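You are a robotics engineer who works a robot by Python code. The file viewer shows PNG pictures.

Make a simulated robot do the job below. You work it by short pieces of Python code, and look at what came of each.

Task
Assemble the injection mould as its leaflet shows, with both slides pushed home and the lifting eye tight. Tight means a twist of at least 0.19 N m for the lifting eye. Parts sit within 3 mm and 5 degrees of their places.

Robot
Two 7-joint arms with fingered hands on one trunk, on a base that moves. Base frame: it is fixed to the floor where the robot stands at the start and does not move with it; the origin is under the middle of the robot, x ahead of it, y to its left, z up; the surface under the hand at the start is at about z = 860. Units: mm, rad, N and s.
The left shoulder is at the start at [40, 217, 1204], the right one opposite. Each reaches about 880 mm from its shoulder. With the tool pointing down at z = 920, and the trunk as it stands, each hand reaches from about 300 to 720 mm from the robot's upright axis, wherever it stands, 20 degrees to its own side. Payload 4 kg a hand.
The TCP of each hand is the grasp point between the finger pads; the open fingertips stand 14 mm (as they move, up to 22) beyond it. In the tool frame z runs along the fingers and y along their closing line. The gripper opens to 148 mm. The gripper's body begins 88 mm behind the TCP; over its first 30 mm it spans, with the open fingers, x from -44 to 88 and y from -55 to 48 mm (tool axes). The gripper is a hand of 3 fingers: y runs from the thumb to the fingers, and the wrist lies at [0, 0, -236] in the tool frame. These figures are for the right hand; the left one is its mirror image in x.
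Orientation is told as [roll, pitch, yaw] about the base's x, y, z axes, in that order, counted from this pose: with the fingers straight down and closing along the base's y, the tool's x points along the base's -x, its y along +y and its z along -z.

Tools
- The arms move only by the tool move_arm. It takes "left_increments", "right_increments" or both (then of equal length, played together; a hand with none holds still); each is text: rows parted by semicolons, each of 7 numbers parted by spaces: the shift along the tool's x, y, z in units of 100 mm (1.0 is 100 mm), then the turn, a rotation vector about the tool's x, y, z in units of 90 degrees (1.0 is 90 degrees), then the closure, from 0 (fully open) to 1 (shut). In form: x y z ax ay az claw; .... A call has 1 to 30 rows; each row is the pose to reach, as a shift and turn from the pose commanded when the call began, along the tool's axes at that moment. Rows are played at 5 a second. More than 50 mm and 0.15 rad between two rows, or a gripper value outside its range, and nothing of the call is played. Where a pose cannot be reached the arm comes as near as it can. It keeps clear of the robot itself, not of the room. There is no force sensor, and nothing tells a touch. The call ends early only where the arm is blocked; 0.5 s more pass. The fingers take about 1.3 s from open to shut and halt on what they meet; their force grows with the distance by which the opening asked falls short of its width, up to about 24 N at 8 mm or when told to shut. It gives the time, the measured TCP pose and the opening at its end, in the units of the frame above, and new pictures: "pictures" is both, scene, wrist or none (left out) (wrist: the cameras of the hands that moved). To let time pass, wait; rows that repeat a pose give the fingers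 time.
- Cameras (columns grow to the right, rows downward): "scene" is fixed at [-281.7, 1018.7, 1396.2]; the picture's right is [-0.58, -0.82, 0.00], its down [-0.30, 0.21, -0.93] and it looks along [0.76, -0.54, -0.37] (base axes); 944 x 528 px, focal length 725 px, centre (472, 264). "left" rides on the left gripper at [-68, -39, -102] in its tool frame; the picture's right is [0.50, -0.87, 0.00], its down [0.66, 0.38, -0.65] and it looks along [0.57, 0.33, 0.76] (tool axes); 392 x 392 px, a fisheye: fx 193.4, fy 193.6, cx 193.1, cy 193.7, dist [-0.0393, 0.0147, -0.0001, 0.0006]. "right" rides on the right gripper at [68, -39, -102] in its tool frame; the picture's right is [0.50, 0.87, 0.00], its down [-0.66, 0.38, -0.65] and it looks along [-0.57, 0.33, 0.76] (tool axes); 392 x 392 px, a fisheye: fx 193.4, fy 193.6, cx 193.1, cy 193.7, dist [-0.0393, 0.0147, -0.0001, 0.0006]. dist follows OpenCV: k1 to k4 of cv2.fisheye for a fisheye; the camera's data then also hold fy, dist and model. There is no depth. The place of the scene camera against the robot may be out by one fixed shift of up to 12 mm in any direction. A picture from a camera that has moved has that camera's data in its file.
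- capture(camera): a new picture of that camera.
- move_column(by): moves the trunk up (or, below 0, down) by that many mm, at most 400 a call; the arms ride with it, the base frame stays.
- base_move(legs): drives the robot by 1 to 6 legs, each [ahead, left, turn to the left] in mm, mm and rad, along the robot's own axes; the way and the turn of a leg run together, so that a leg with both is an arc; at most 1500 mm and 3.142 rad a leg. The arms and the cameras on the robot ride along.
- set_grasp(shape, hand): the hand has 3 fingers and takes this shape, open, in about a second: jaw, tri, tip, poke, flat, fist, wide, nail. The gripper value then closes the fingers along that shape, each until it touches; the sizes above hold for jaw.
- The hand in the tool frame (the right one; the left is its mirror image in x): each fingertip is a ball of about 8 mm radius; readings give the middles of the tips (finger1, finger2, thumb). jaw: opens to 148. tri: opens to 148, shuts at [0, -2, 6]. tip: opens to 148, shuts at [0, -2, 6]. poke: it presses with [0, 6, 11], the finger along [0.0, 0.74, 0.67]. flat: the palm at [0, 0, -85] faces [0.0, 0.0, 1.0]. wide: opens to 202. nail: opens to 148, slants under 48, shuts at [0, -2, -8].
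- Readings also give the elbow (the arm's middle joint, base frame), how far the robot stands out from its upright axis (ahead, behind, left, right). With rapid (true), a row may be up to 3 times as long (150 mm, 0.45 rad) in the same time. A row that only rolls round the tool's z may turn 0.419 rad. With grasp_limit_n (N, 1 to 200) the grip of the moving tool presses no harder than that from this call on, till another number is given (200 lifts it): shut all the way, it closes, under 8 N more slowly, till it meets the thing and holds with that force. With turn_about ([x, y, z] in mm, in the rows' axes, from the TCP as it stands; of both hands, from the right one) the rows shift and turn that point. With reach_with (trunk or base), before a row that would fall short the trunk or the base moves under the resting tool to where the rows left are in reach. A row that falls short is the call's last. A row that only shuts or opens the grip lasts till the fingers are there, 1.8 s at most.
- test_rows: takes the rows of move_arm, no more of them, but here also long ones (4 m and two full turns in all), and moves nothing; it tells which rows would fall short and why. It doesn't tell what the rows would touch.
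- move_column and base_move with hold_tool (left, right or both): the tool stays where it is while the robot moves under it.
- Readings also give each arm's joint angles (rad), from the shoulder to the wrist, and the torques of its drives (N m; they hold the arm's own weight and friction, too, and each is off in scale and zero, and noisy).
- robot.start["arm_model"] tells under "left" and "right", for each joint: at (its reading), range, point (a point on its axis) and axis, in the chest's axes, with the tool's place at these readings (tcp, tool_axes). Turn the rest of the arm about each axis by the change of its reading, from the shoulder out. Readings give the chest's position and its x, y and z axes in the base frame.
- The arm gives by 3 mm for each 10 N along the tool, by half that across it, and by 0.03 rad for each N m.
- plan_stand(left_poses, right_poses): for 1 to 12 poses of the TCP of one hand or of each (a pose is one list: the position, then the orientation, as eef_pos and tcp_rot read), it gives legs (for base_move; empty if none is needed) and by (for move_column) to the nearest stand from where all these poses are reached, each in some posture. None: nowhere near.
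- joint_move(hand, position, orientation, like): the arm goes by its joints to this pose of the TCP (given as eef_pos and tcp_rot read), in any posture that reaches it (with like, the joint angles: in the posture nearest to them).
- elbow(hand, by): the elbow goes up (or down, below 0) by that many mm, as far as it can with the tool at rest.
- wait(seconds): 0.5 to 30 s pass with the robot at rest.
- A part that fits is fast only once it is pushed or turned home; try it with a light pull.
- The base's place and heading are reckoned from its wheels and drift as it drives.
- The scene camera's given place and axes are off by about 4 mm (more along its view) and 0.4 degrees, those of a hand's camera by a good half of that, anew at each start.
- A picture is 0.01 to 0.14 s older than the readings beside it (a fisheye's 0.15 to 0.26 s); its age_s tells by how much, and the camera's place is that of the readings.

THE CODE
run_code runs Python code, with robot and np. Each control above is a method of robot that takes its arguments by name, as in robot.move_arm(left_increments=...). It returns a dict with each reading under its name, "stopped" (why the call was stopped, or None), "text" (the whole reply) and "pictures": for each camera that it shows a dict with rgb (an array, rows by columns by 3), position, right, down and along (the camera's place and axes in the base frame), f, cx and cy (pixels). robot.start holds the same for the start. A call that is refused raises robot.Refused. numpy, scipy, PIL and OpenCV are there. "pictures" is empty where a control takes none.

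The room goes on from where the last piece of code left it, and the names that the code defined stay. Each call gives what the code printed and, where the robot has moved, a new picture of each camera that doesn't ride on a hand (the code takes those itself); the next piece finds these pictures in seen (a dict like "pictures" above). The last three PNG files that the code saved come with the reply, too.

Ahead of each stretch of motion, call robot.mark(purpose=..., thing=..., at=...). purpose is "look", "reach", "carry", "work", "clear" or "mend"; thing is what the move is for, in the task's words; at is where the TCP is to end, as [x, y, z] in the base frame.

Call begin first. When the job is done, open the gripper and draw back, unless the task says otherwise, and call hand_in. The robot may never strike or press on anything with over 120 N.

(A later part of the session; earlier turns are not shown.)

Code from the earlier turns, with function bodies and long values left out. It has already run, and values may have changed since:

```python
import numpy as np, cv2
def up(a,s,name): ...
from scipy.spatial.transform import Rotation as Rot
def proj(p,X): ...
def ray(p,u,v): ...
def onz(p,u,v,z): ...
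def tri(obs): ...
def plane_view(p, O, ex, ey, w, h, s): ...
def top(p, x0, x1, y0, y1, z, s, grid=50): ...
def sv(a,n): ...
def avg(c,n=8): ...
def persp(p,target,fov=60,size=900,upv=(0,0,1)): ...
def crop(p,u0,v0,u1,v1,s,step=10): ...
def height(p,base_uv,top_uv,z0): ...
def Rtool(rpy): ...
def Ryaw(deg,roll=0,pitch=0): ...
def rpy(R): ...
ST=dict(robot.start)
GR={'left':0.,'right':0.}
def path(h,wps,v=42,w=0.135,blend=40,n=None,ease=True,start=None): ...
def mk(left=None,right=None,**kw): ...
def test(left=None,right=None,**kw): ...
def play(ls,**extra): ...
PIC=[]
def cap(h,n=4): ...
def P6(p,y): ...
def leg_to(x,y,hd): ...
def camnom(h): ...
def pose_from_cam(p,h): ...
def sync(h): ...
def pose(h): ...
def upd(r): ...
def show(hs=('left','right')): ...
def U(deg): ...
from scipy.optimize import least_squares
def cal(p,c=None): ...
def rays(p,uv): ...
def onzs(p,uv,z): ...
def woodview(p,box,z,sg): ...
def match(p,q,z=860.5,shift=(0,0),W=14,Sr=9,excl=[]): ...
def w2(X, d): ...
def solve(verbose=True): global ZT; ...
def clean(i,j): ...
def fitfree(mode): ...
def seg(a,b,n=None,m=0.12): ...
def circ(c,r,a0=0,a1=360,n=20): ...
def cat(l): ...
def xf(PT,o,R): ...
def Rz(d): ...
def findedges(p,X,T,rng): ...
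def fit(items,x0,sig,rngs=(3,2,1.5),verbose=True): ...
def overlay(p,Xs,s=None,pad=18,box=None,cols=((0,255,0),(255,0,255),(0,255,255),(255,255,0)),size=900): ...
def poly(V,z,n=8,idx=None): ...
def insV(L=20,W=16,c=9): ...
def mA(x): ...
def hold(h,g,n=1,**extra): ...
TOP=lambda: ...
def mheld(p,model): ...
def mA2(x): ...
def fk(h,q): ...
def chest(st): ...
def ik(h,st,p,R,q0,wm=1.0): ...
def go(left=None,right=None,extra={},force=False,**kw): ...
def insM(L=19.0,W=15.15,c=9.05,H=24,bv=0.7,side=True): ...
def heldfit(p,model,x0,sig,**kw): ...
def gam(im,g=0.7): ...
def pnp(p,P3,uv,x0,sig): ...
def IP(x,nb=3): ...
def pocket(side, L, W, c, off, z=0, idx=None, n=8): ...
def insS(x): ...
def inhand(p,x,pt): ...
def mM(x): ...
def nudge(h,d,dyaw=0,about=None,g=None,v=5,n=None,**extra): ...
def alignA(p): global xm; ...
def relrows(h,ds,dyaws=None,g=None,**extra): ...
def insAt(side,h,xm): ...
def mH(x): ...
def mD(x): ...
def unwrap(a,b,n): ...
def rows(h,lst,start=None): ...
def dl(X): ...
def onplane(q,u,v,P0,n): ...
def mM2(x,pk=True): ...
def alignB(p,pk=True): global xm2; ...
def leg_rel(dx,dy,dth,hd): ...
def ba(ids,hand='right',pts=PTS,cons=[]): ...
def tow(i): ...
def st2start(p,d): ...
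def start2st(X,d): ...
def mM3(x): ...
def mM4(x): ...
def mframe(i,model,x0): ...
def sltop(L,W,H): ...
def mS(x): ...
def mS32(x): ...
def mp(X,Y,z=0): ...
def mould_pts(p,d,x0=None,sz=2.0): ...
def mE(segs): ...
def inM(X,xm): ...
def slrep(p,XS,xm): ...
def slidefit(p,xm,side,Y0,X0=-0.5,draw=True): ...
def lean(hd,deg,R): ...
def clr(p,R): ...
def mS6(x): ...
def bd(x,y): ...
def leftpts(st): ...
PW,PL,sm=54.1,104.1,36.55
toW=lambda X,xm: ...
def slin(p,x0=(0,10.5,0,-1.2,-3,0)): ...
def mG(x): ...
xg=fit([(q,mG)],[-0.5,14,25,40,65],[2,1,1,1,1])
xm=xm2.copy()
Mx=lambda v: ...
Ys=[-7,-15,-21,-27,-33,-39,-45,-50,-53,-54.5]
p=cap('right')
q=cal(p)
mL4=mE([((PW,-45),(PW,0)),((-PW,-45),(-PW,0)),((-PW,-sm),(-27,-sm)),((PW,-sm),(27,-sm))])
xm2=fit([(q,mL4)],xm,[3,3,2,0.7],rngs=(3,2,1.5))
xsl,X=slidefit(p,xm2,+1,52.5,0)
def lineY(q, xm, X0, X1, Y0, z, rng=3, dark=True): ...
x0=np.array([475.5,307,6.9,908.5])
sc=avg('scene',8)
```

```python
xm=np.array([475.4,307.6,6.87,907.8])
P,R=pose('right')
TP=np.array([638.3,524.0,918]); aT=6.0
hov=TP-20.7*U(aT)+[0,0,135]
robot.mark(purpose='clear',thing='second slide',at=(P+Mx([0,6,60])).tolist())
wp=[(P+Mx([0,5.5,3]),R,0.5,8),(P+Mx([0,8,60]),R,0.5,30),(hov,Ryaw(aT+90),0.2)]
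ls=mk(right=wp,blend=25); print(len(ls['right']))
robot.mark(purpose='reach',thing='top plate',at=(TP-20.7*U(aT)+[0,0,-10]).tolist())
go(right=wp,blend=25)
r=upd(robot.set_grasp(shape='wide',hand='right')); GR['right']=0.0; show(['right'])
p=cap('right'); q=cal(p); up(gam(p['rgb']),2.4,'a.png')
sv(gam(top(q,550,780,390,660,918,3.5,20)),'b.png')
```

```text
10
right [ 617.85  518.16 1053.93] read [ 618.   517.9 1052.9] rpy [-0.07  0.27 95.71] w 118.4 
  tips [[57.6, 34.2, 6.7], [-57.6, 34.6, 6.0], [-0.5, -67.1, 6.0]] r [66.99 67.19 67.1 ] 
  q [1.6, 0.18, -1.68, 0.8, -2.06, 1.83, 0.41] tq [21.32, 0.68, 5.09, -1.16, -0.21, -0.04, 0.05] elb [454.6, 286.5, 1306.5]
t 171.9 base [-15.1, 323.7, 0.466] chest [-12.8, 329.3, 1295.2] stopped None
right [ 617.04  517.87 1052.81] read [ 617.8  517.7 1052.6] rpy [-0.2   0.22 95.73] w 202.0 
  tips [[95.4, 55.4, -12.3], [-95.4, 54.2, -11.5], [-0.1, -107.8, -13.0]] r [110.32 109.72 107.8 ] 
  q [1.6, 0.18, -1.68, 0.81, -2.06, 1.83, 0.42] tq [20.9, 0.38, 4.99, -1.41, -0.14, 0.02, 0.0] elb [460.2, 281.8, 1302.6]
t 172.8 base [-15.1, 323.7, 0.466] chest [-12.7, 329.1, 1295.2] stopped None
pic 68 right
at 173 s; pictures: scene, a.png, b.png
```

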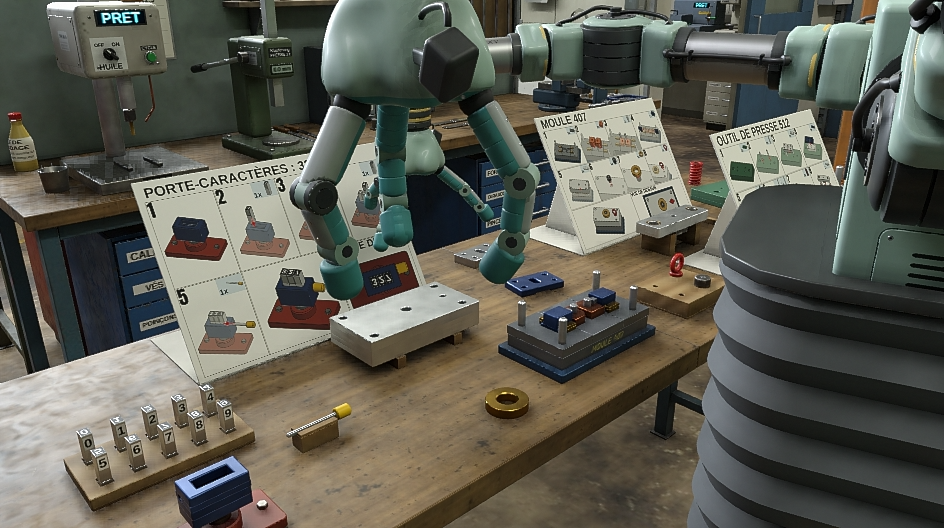

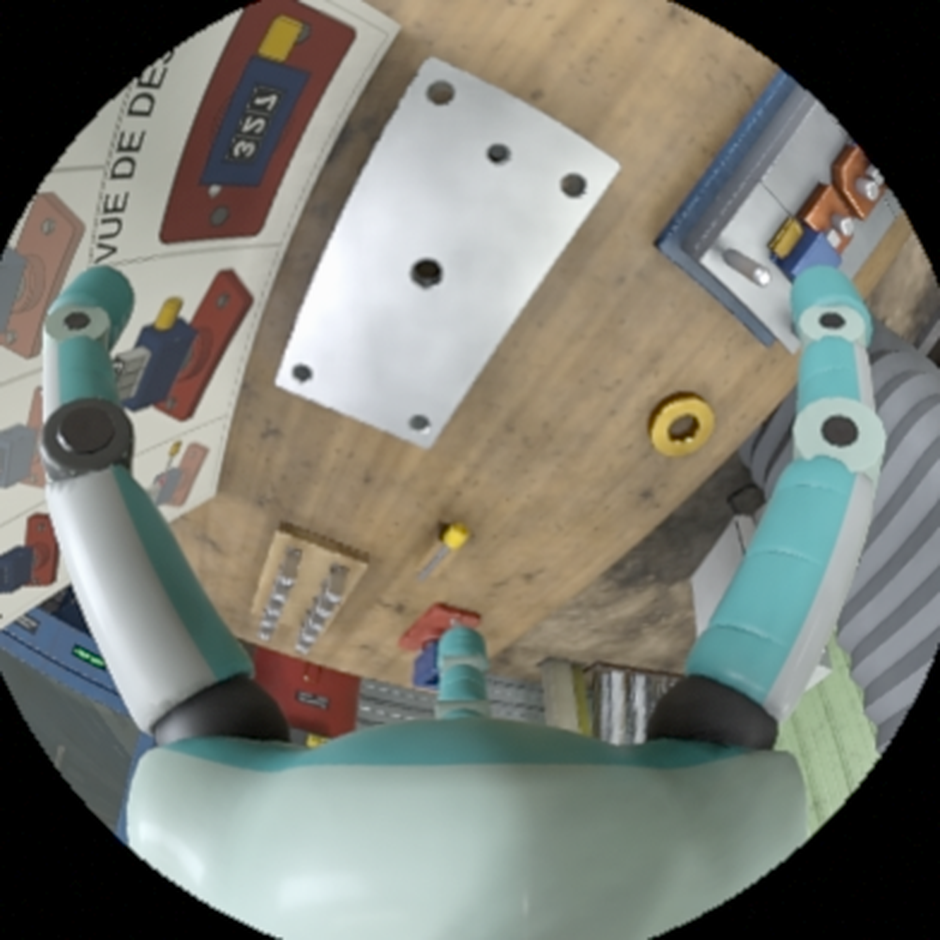

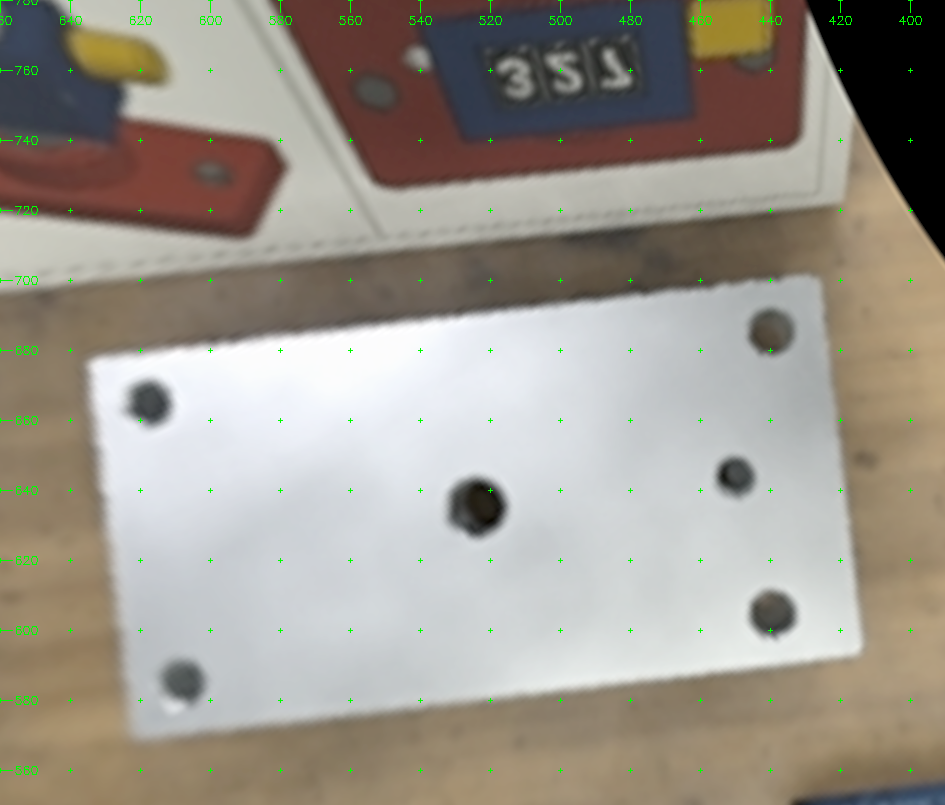

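```python
def Rp(x): return Rz(x[2])@Rot.from_rotvec(np.radians([x[4],x[5],0])).as_matrix()
def mT0(x): return xf(poly([(-x[4],-x[5]),(x[4],-x[5]),(x[4],x[5]),(-x[4],x[5])],0,n=16),[x[0],x[1],x[3]],Rz(x[2]))
xt=fit([(q,mT0)],[635.5,524,6.3,918,54.1,104.1],[3,3,2,0,2,2],rngs=(4,3,2,1.5))
HO={'NR':(-40.3,-79.7,6.4),'FR':(39.6,-88.3,6.4),'NL':(-40.3,88.3,6.4),'FL':(39.6,88.3,6.4),'C':(0,0,8.2),'E':(0,-74.5,5.3)}
for k,(a,b,r0) in HO.items():
    m=lambda x:xf(circ([x[0],x[1],0],x[2],n=24),[xt[0],xt[1],xt[3]],Rz(xt[2]))
    print(k,fit([(q,m)],[a,b,r0],[2,2,1],rngs=(2.5,2,1.5),verbose=False))
# triangulate with earlier views
q3=cal(PIC[63]); q4=cal(PIC[64])
for nm,a,b,c in(('FR',(440/2.4,92/2.4),(131/2.4,292/2.4),(32/2.4,422/2.4)),('NR',(573/2.4,185/2.4),(212/2.4,292/2.4),(133/2.4,429/2.4)),('C',(426/2.4,272/2.4),(193/2.4,385/2.4),(143/2.4,541/2.4)),('E',(498/2.4,153/2.4),(172/2.4,304/2.4),(84/2.4,441/2.4))):
    f=lambda t:(t[0]-0.29,t[1]-0.29)
    print(nm,tri([(q,*f(a)),(q3,*f(b)),(q4,*f(c))]))
sv(gam(crop(sc,320,270,490,380,6,10)),'a.png')
sv(gam(crop(q4,0,130,100,260,7,10)),'b.png')
```

```text
fit [635.25 524.19   6.63 918.    55.02 105.3 ] n 64 med|r| px 0.05
NR [-39.9  -80.75   6.26]
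FR [ 39.99 -89.73   6.35]
NL [-39.67  88.63   5.59]
FL [40.34 89.01  5.66]
C [-0.06 -0.07  7.7 ]
E [  0.16 -75.03   4.99]
FR (array([686.06, 439.48, 917.19]), [array([-0.1, -0.1]), array([0.3, 0. ]), array([-0.3,  0.1])])
NR (array([605.79, 439.14, 918.11]), [array([-0.2, -0.5]), array([ 0.4, -0.2]), array([-0.2,  0.8])])
C (array([636.12, 523.49, 917.54]), [array([-0.2, -0.2]), array([ 0.1, -0.2]), array([0.1, 0.4])])
E (array([644.78, 449.49, 917.76]), [array([-0.2, -0.4]), array([ 0.2, -0.2]), array([0.2, 0.7])])
at 173 s; pictures: a.png, b.png
```

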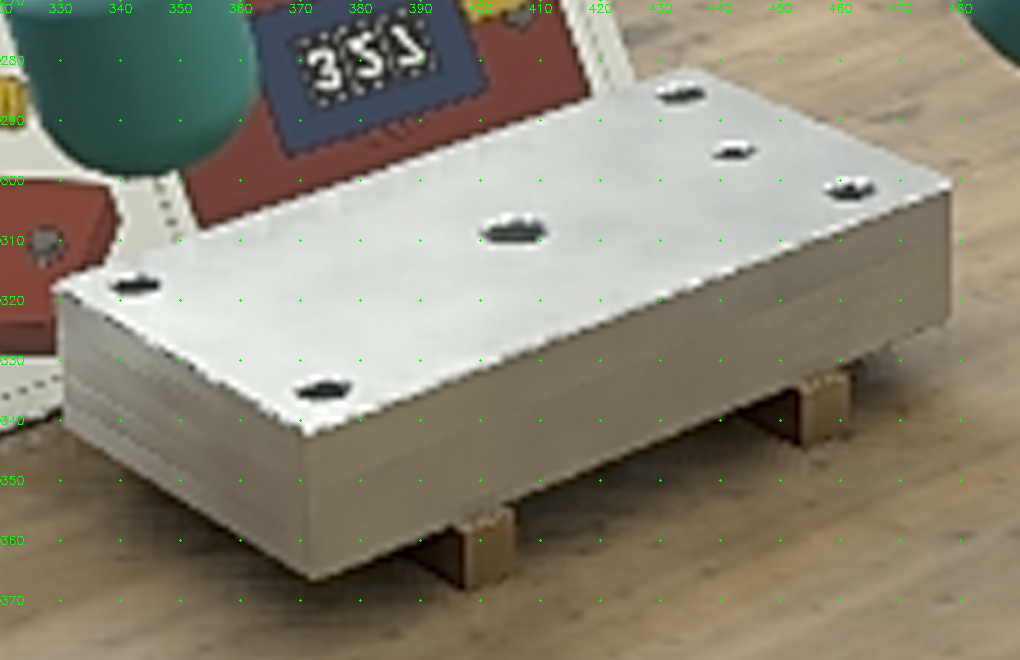

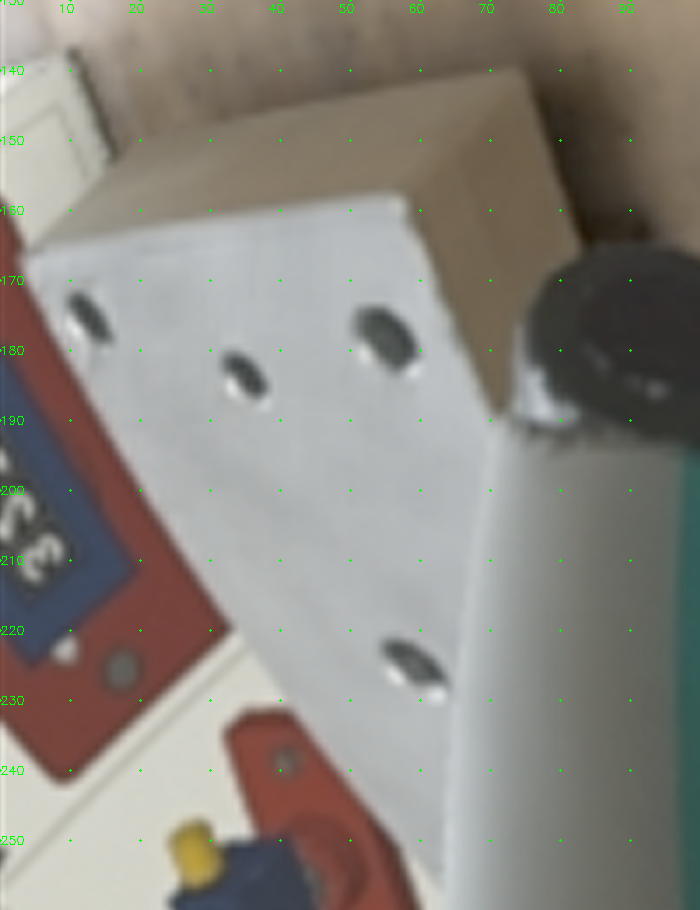

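```python
TP=np.array([635.6,523.9,919]); aT=6.6
G=TP-21.3*U(aT)+[0,0,-11]
robot.mark(purpose='reach',thing='top plate',at=G.tolist())
r=upd(robot.move_column(by=-80)); show(['right'])
go(right=[(G+[0,0,35],Ryaw(aT+90),0.06,20),(G,Ryaw(aT+90),0.08,14)])
p=cap('right'); q=cal(p)
def mT(x):
    return xf(cat([seg([55,-100,0],[55,-25,0],10),seg([55,25,0],[55,100,0],8),seg([-55,-55,0],[-55,55,0],12),seg([-50,-105.3,0],[50,-105.3,0],12),seg([-30,105.3,0],[50,105.3,0],8),circ([0,0,0],7.7,n=16),circ([0.1,-75,0],5,n=12),circ([-39.9,-80.6,0],6.25,n=12),circ([40,-89.5,0],6.25,n=12)]),[x[0],x[1],x[3]],Rp(x))
x=fit([(q,mT)],[*TP[:2],aT,TP[2],0,0],[3,3,2,3,0.3,0.3],rngs=(5,4,3,2,1.5))
print(p['tcp0'])
sv(gam(overlay(q,[mT(x)[0]],box=(0,0,392,392),size=1000)),'a.png')
```

```text
right [616.58 517.82 972.32] read [617.7 517.5 973.7] rpy [-0.28  0.25 95.75] w 201.4 
  tips [[95.6, 55.0, -11.1], [-96.0, 55.1, -11.6], [-0.1, -109.6, -14.3]] r [110.29 110.69 109.6 ] 
  q [1.6, 0.18, -1.68, 0.8, -2.06, 1.83, 0.41] tq [20.85, 0.06, 4.99, -1.8, -0.16, -0.07, -0.02] elb [457.0, 281.9, 1223.1]
t 174.5 base [-15.1, 323.7, 0.466] chest [-14.4, 329.1, 1214.0] stopped None
right [616.64 522.21 908.1 ] read [615.7 521.9 907.9] rpy [ 0.23 -0.03 96.63] w 186.3 
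  tips [[88.4, 51.1, -6.8], [-87.2, 50.9, -6.5], [1.0, -99.9, -7.1]] r [102.11 100.97  99.91] 
  q [1.49, 0.14, -1.68, 0.73, -2.06, 1.72, 0.41] tq [21.08, 0.7, 4.58, -1.01, -0.13, 0.0, 0.01] elb [451.0, 294.4, 1183.7]
t 176.4 base [-15.1, 323.7, 0.466] chest [-14.3, 329.4, 1214.0] stopped None
pic 69 right
fit [635.9  523.42   6.67 919.36   0.27   0.09] n 85 med|r| px 0.23
[616.64 522.21 908.1 ]
at 176 s; pictures: scene, a.png
```

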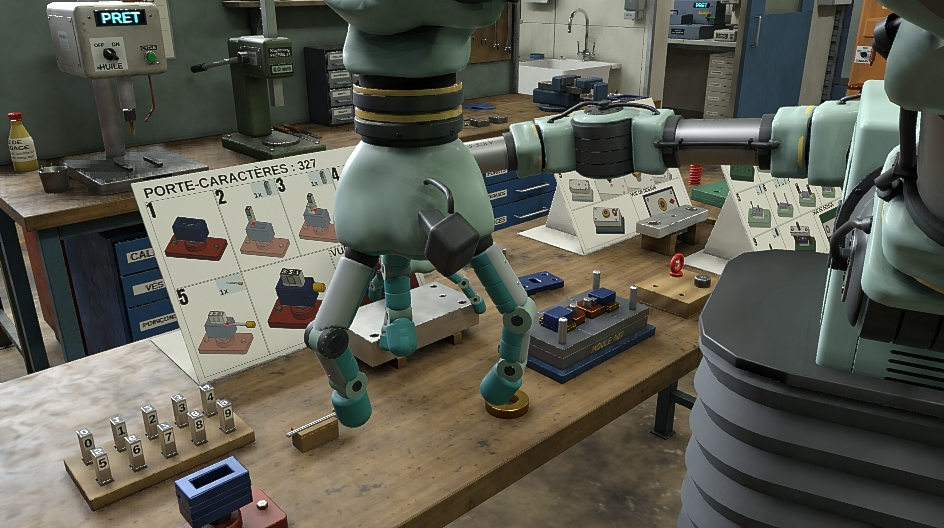

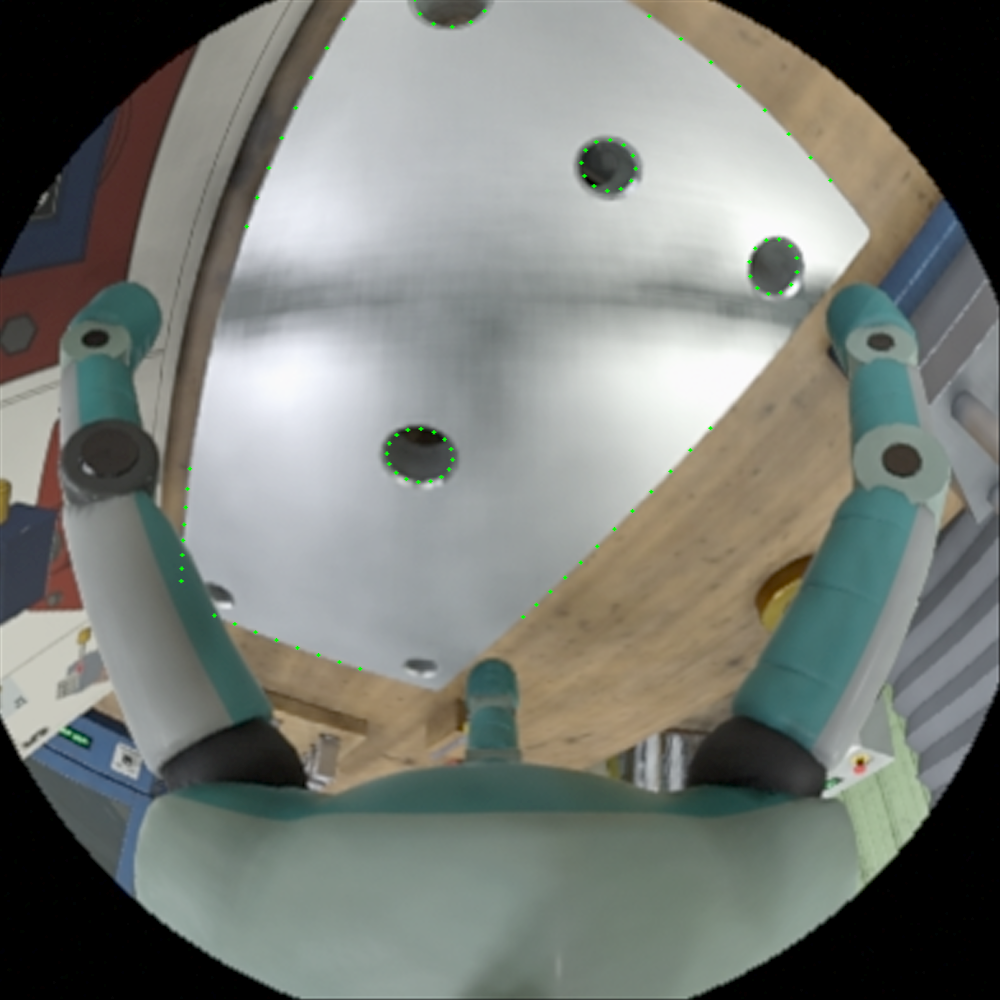

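```python
hold('right',1.0,10,grasp_limit_n=200)
p=cap('right'); q=cal(p)
x=fit([(q,mT)],x,[3,3,2,3,0.5,0.5],rngs=(5,4,3,2,1.5))
print(p['tcp0'],Rz(-x[2])@(p['tcp0']-[x[0],x[1],x[3]]))
sv(gam(overlay(q,[mT(x)[0]],box=(0,0,392,392),size=1000)),'a.png')
```

```text
right [613.55 523.29 907.65] read [613.6 521.6 908.3] rpy [ 0.68  0.01 96.92] w 133.4 
  tips [[53.9, 38.8, 10.1], [-46.3, 37.3, 8.2], [-0.5, -85.2, 4.0]] r [66.41 59.46 85.2 ] 
  q [1.49, 0.14, -1.68, 0.72, -2.05, 1.73, 0.4] tq [20.11, 2.51, 3.66, -2.58, -1.12, -0.74, 0.04] elb [451.9, 296.7, 1184.9]
t 180.2 base [-15.1, 323.6, 0.466] chest [-16.3, 328.6, 1213.9] stopped None
pic 70 right
fit [635.07 524.53   6.56 917.32   0.32   0.48] n 81 med|r| px 0.24
[613.55 523.29 907.65] [-21.52   1.23  -9.66]
at 180 s; pictures: scene, a.png
```

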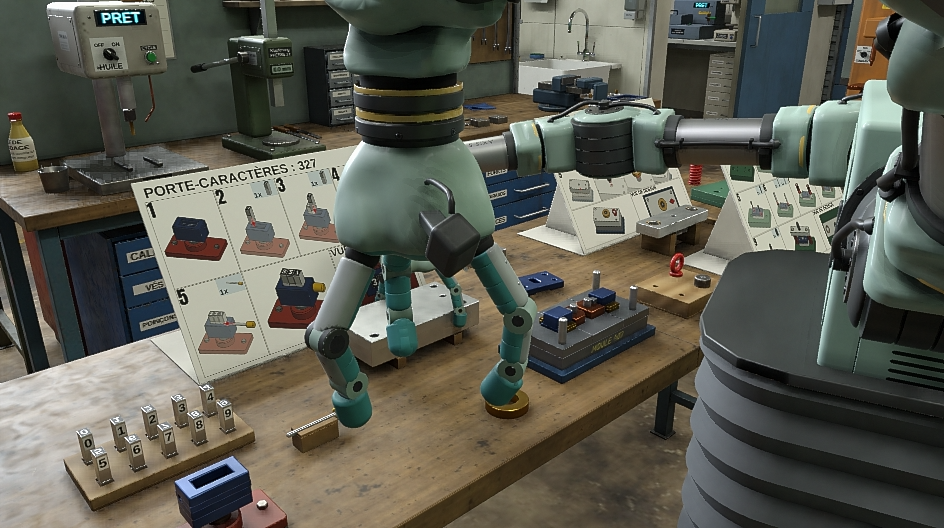

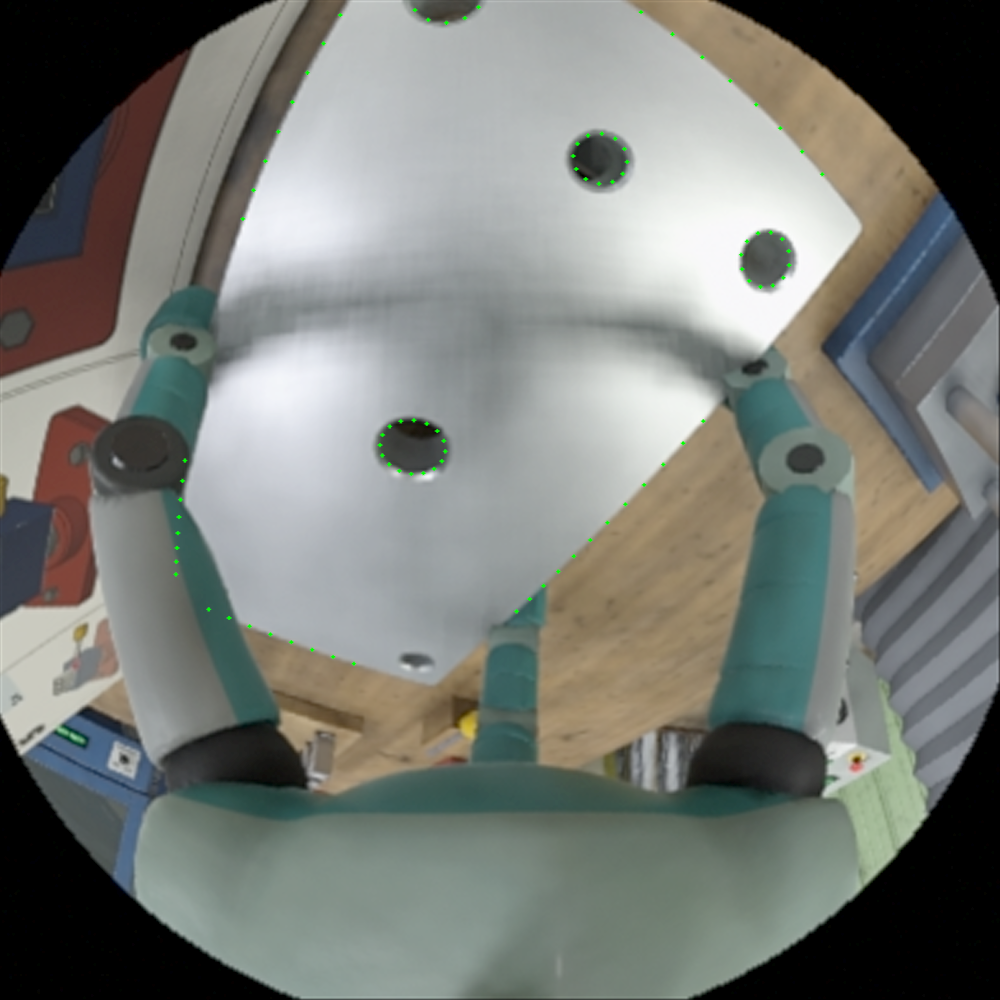

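```python
robot.mark(purpose='carry',thing='top plate',at=toW([-21.3,0,30],xm).tolist())
relrows('right',[[1,0,3],[1,0,7],[1,0,12],[1,0,18],[1,0,22]],g=1.0)
def plfit(p,xprev,pprev):
    q=cal(p); dR=p['R0']@pprev['R0'].T
    c=p['tcp0']+dR@(np.array([xprev[0],xprev[1],xprev[3]])-pprev['tcp0']); Rr=dR@Rp(xprev)
    yaw=np.degrees(np.arctan2(Rr[1,0],Rr[0,0])); rv=np.degrees(Rot.from_matrix(Rz(-yaw)@Rr).as_rotvec())
    x=fit([(q,mT)],[c[0],c[1],yaw,c[2],rv[0],rv[1]],[3,3,2,4,3,3],rngs=(8,6,4,3,2,1.5))
    print('tcp in plate',Rp(x).T@(p['tcp0']-[x[0],x[1],x[3]]),'hand rpy',np.degrees(rpy(p['R0'])))
    return x
pprev=p; p=cap('right'); x2=plfit(p,x,pprev)
sv(gam(overlay(cal(p),[mT(x2)[0]],box=(0,0,392,392),size=1000)),'a.png')
sc=avg('scene',6); sv(gam(crop(sc,320,250,500,380,5,10)),'b.png')
```

```text
right [616.38 522.36 936.98] read [616.9 520.5 937. ] rpy [-0.4  -0.13 96.32] w 73.0 
  tips [[34.7, 19.9, 9.9], [-25.0, 9.1, 4.3], [0.2, -49.4, 11.2]] r [40.  26.6 49.4] 
  q [1.54, 0.16, -1.68, 0.76, -2.06, 1.76, 0.41] tq [20.14, 0.26, 3.94, -1.71, -0.5, -0.79, -0.22] elb [455.4, 287.7, 1198.6]
t 181.8 base [-15.2, 323.6, 0.466] chest [-17.0, 327.9, 1214.5] stopped None
moved [ 2.83 -0.94 29.33]
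pic 71 right
fit [638.3  527.84   5.92 948.11   1.09  -0.07] n 25 med|r| px 0.12
tcp in plate [-22.38  -3.4  -11.03] hand rpy [-0.4  -0.13 96.32]
at 182 s; pictures: scene, a.png, b.png
```

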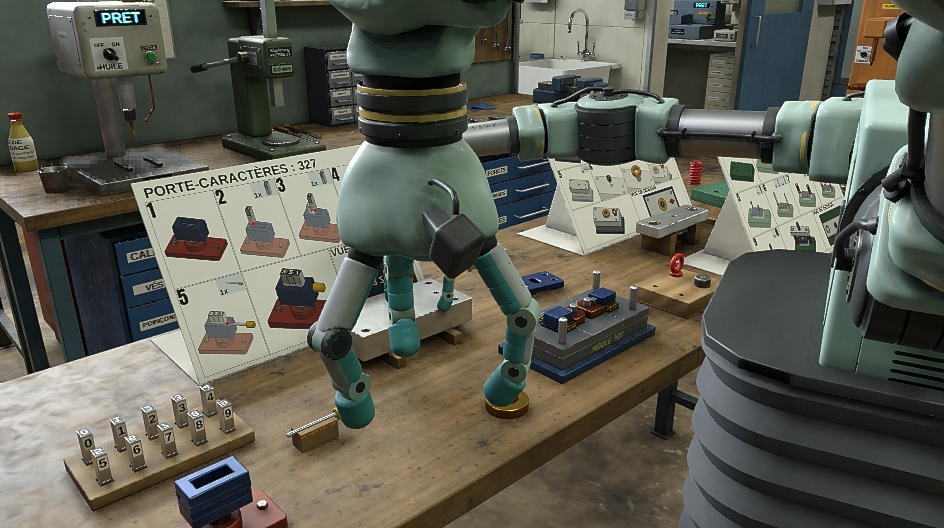

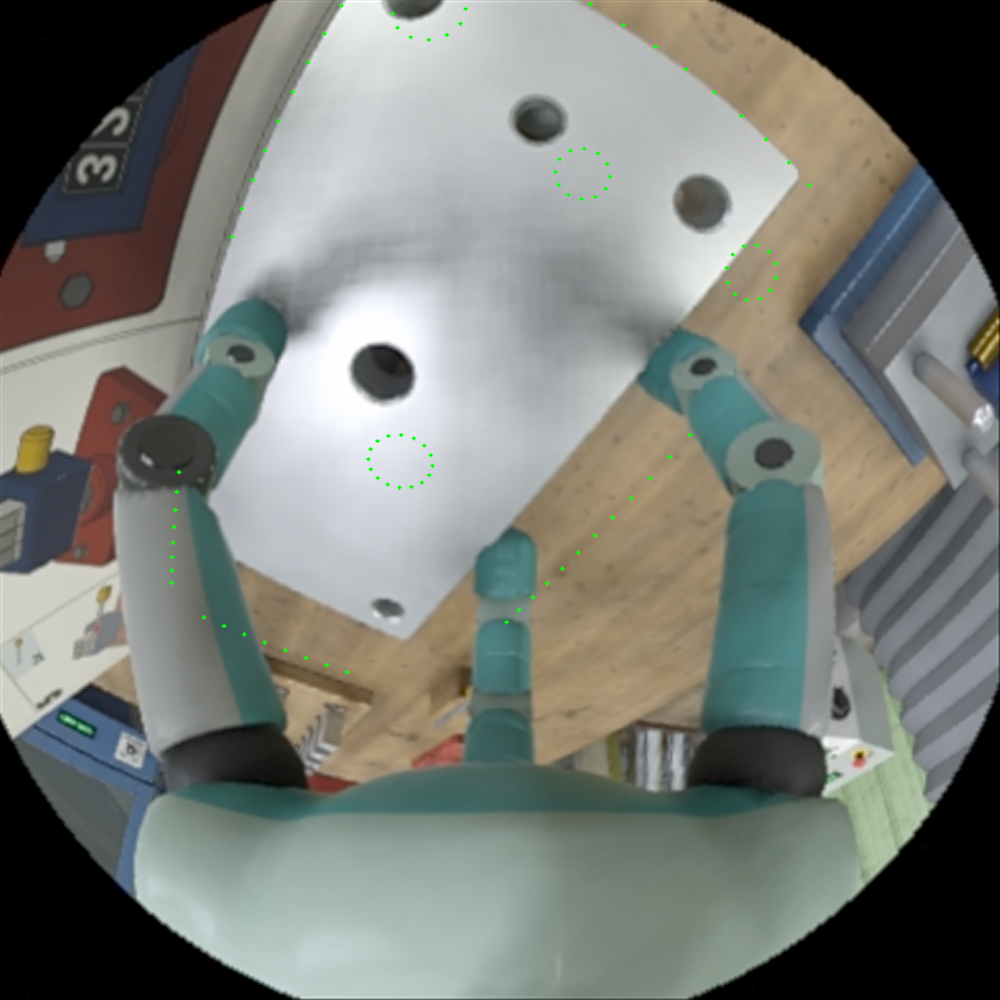

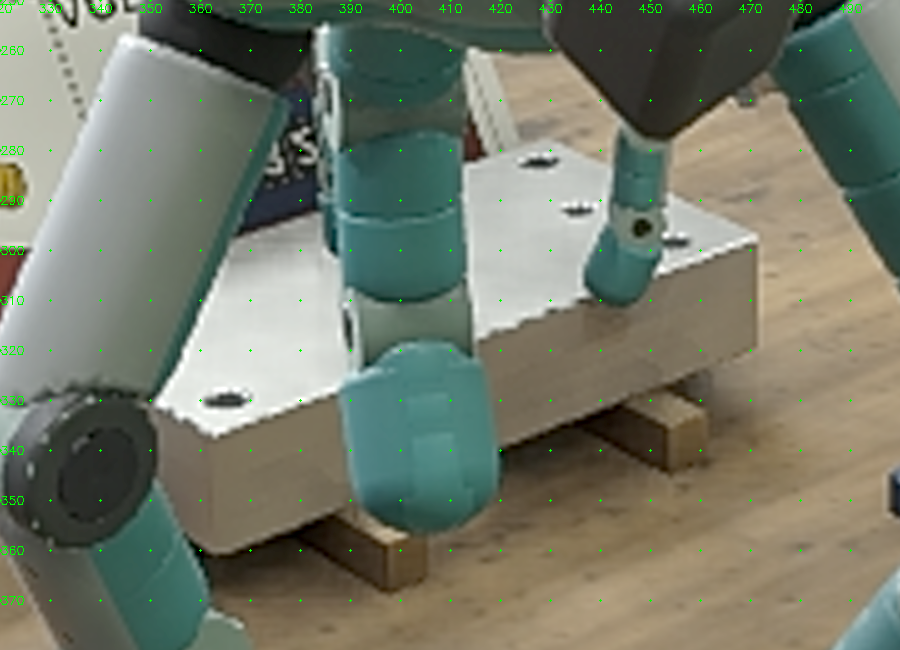

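```python
q=cal(p)
P3=np.array([[0,0,0],[0.1,-75,0],[-39.9,-80.6,0],[-39.7,88.8,0],[-55,-105.3,0],[-55,105.3,0]],float)
uv=np.array([[382,372],[539,120],[702,202],[387,608],[800,175],[406,640]])/1000*392
s=least_squares(lambda x:np.concatenate([(proj(q,P3@Rp(x).T+[x[0],x[1],x[3]])-uv).ravel()/0.5,[x[4]/2,x[5]/2]]),[650,524,6,918,0,0]); print(s.x,s.fun.round(1))
x3=fit([(q,mT)],s.x,[2,2,1,2,1,1],rngs=(3,2,1.5))
sv(gam(overlay(q,[mT(x3)[0]],box=(0,0,392,392),size=1000)),'a.png')
# leaflet foot and plate thickness
qa=cal(PIC[68])
for u,v in((400/2.4,26/2.4),(217/2.4,497/2.4)): 
    F=onz(qa,u,v,862); print('foot',F,Rp(x3).T@(F-[x3[0],x3[1],x3[3]]))
sc0=avg('scene',4)
a=onz(sc0,371,342.5,918); d=ray(sc0,372,366.5); t=np.linalg.lstsq(d[:2,None],(a-sc0['position'])[:2],rcond=None)[0][0]; print('corner',a,'bottom',sc0['position']+t*d)
```

```text
[651.05 522.13   5.19 925.85   0.3    4.1 ] [ 0.4  1.2  0.9 -1.3 -1.5  0.6  0.  -0.6  0.2 -0.3 -0.2  0.2  0.2  2. ]
fit [651.14 522.29   5.35 925.4    0.11   5.42] n 78 med|r| px 0.26
foot [736.55 411.59 862.  ] [  80.35 -118.3   -55.84]
foot [688.74 836.78 862.  ] [ 72.48 309.5  -57.39]
corner [541.04 613.09 918.  ] bottom [541.28 613.58 879.63]
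at 182 s; pictures: a.png
```

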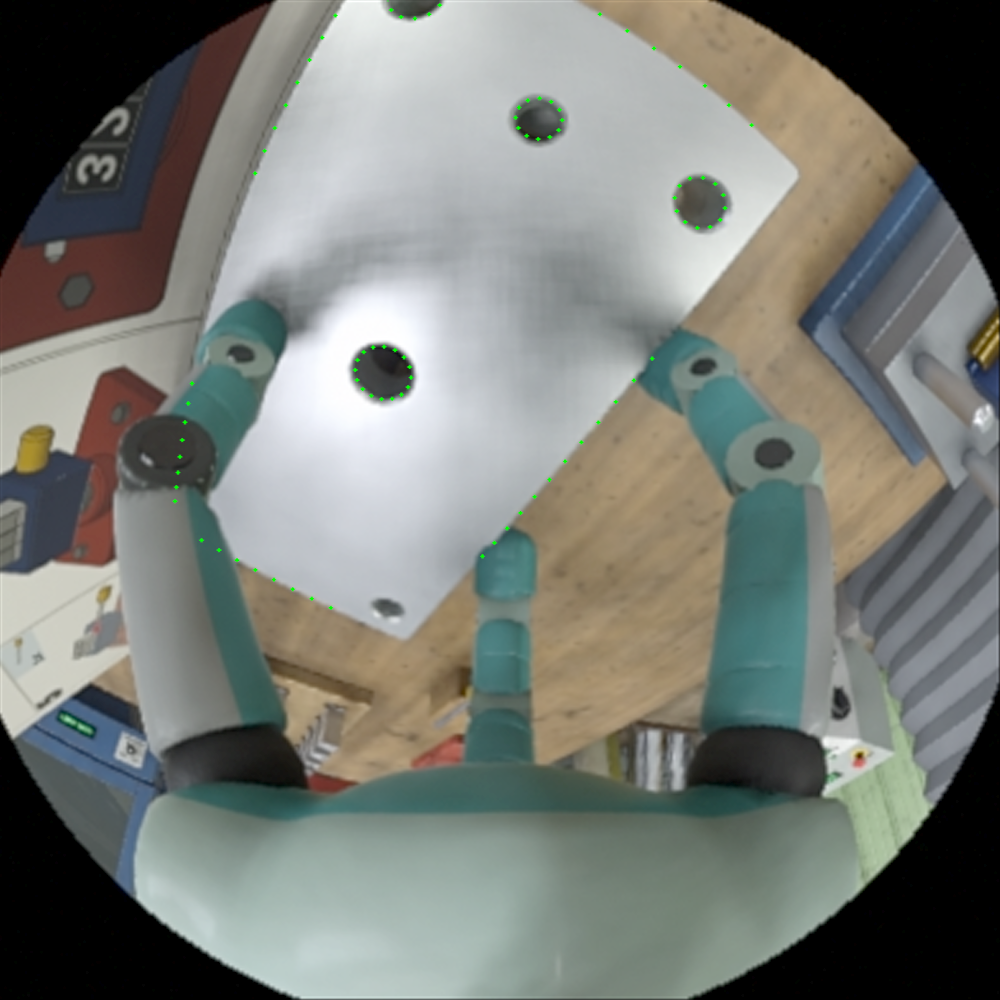

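```python
r=robot.capture(camera='right'); print([k for k in r.keys()]); print(r['text'][:1500])
p=cap('right'); q=cal(p)
x3=fit([(q,mT)],x3,[2,2,1,3,2,3],rngs=(5,4,3,2,1.5))
tp=p['tcp0']+np.array(ST['right_fingertips'])@p['R0'].T; print(tp)
sv(gam(overlay(q,[mT(x3)[0],tp],box=(0,0,392,392),size=1000)),'a.png')
sc=avg('scene',6); sv(gam(crop(sc,320,250,500,380,5,10)),'b.png')
```

```text
['stopped', 'text', 'taken', 'pictures']
taken
pic 72 right
fit [651.2  522.31   5.34 925.39   0.09   5.58] n 79 med|r| px 0.26
[[600.49 485.71 926.87]
 [604.62 546.21 932.68]
 [665.58 527.63 926.13]]
at 182 s; pictures: a.png, b.png
```

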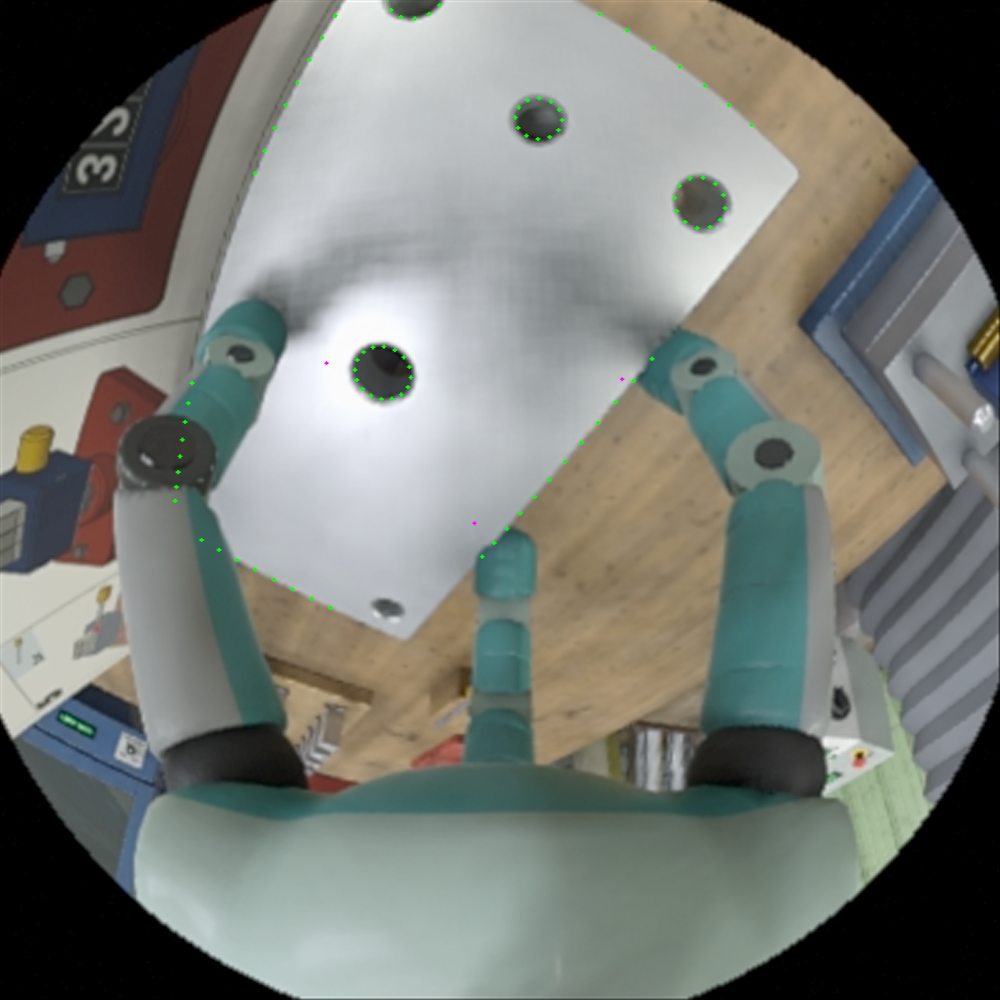

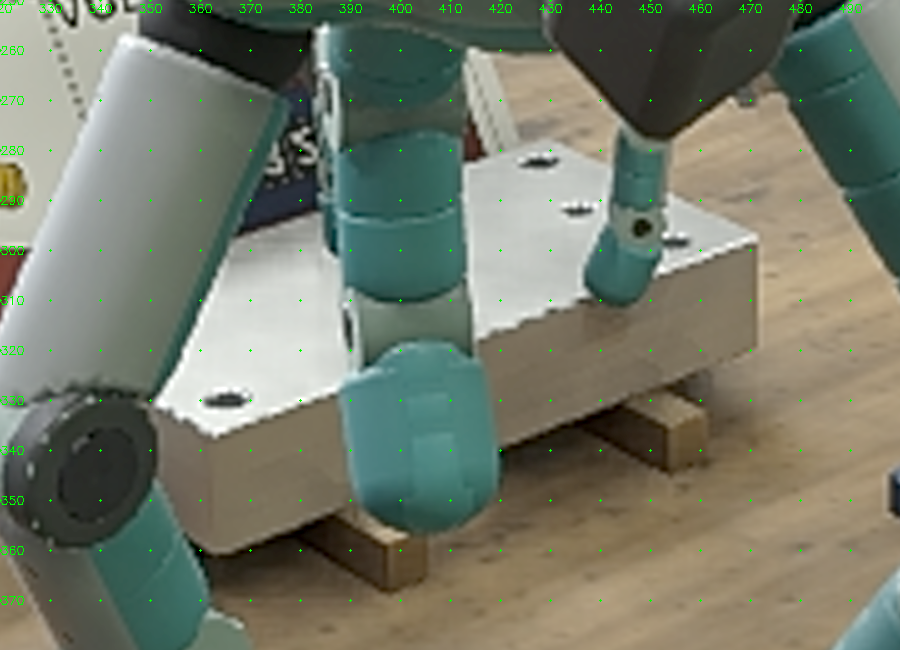

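```python
r=upd(robot.wait(seconds=0.5)); show(['right'])
p=cap('right'); q=cal(p); print(p['age_s'])
tp=p['tcp0']+np.array(ST['right_fingertips'])@p['R0'].T; print(tp)
x3=fit([(q,mT)],[652,522,5.3,919,0,0],[3,3,2,3,2,3],rngs=(8,6,5,4,3,2,1.5))
sv(gam(overlay(q,[mT(x3)[0],tp],box=(0,0,392,392),size=1000)),'a.png')
sc=avg('scene',6); sv(gam(crop(sc,320,250,500,380,5,10)),'b.png')
```

```text
right [615.62 521.8  928.61] read [616.6 522.3 928.8] rpy [ 0.17  0.   96.58] w 21.3 
  tips [[10.4, 4.9, -0.6], [-4.0, 0.5, -2.4], [0.1, -14.1, 1.8]] r [11.5   4.03 14.1 ] 
  q [1.53, 0.15, -1.68, 0.75, -2.05, 1.76, 0.41] tq [20.89, 0.72, 4.78, -1.04, -0.18, -0.05, 0.03] elb [453.3, 290.5, 1196.4]
t 182.3 base [-14.9, 323.7, 0.466] chest [-13.6, 329.0, 1214.5] stopped None
pic 73 right
0.204
[[612.9  511.78 930.84]
 [615.64 526.58 932.66]
 [630.6  524.18 928.41]]
fit [653.98 524.75   5.05 919.25   0.22   1.22] n 72 med|r| px 0.27
at 182 s; pictures: scene, a.png, b.png
```

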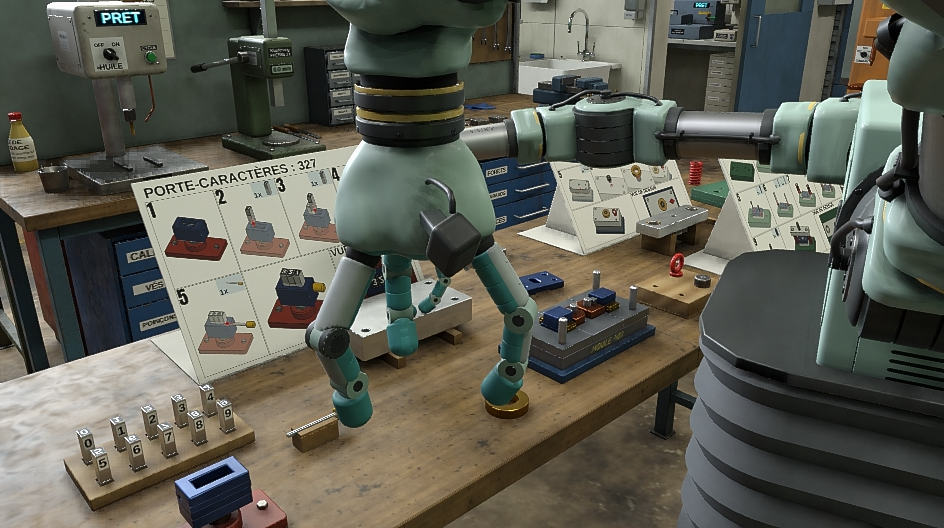

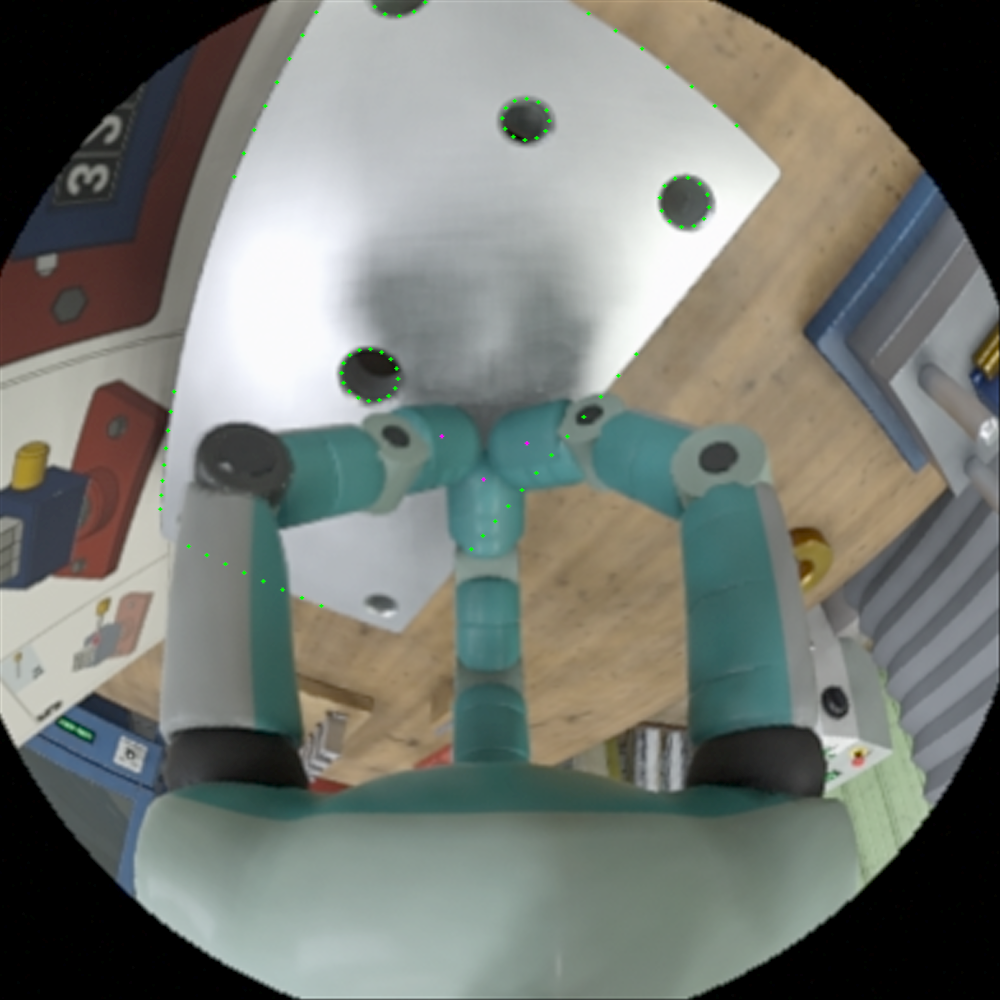

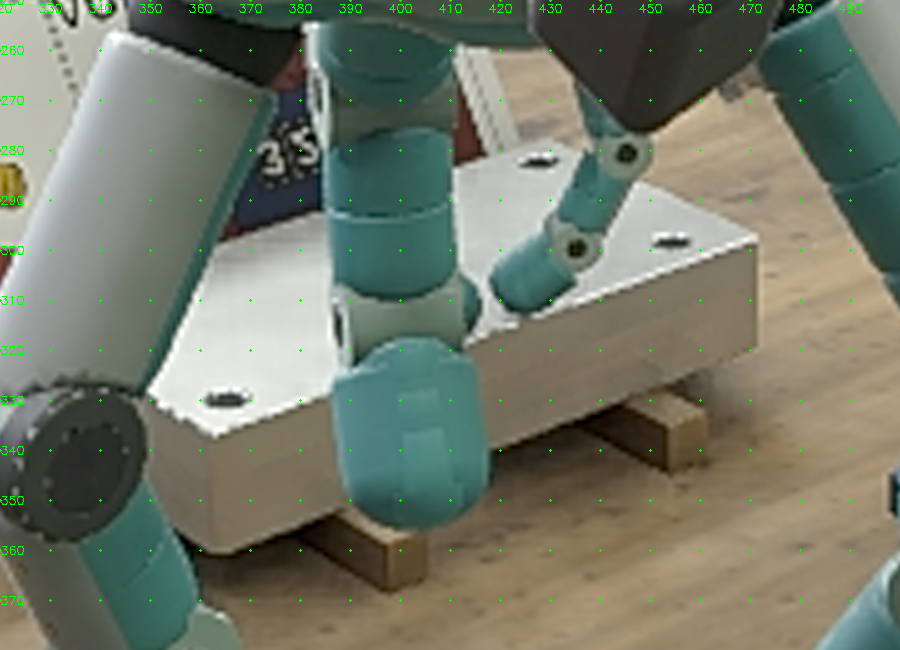

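```python
TP=np.array([654.0,524.6,919.2]); aT=5.1
Tx=lambda X,Y,z:TP+Rz(aT)@np.array([X,Y,z],float)
P,R=pose('right')
robot.mark(purpose='mend',thing='top plate (grip anew)',at=Tx(0,-33,-19).tolist())
wp=[(P+[2,-2,22],Ryaw(88),0.85,12),(Tx(-3,-34,36),Ryaw(aT),0.24)]
test(right=wp,blend=10)
go(right=wp,blend=10)
p=cap('right'); q=cal(p)
def mTb(x):
    return xf(cat([seg([55,-100,0],[55,-30,0],8),seg([55,25,0],[55,100,0],8),seg([-55,-80,0],[-55,-20,0],8),seg([-55,35,0],[-55,100,0],8),seg([-50,-105.3,0],[-15,-105.3,0],6),seg([15,-105.3,0],[50,-105.3,0],6),seg([-50,105.3,0],[50,105.3,0],8),circ([0,0,0],8.2,n=16),circ([0.1,-75,0],5.5,n=12),circ([-39.9,-80.6,0],6.5,n=12),circ([40,-89.5,0],6.5,n=12)]),[x[0],x[1],x[3]],Rp(x))
x4=fit([(q,mTb)],[*TP[:2],aT,TP[2],0,0],[3,3,2,2,0.3,0.3],rngs=(5,4,3,2,1.5))
print('tcp in plate',Rp(x4).T@(p['tcp0']-[x4[0],x4[1],x4[3]]))
sv(gam(overlay(q,[mTb(x4)[0]],box=(0,0,392,392),size=1000)),'a.png')
```

```text
[14] every row is in reach
right fingertips at the last pose, as now bent (base frame): [[638.0, 496.0, 952.0], [664.0, 496.0, 952.0], [655.0, 472.0, 951.0]]
right [653.2  491.76 955.09] read [653.6 489.8 955.7] rpy [-0.13  0.1   5.42] w 150.7 
  tips [[73.4, 41.4, 6.3], [-73.3, 42.3, 4.9], [0.6, -85.4, 3.8]] r [84.27 84.63 85.4 ] 
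  q [1.54, 0.17, -1.59, 0.61, -2.15, 1.86, 1.8] tq [22.15, 0.77, 4.3, -0.77, -0.13, 0.16, 0.04] elb [454.5, 287.6, 1206.7]
t 186.6 base [-15.1, 323.7, 0.466] chest [-13.8, 328.7, 1214.5] stopped None
pic 74 right
fit [655.55 527.56   5.32 918.68   0.06  -0.21] n 99 med|r| px 0.18
tcp in plate [ -5.52 -35.38  36.47]
at 187 s; pictures: scene, a.png
```

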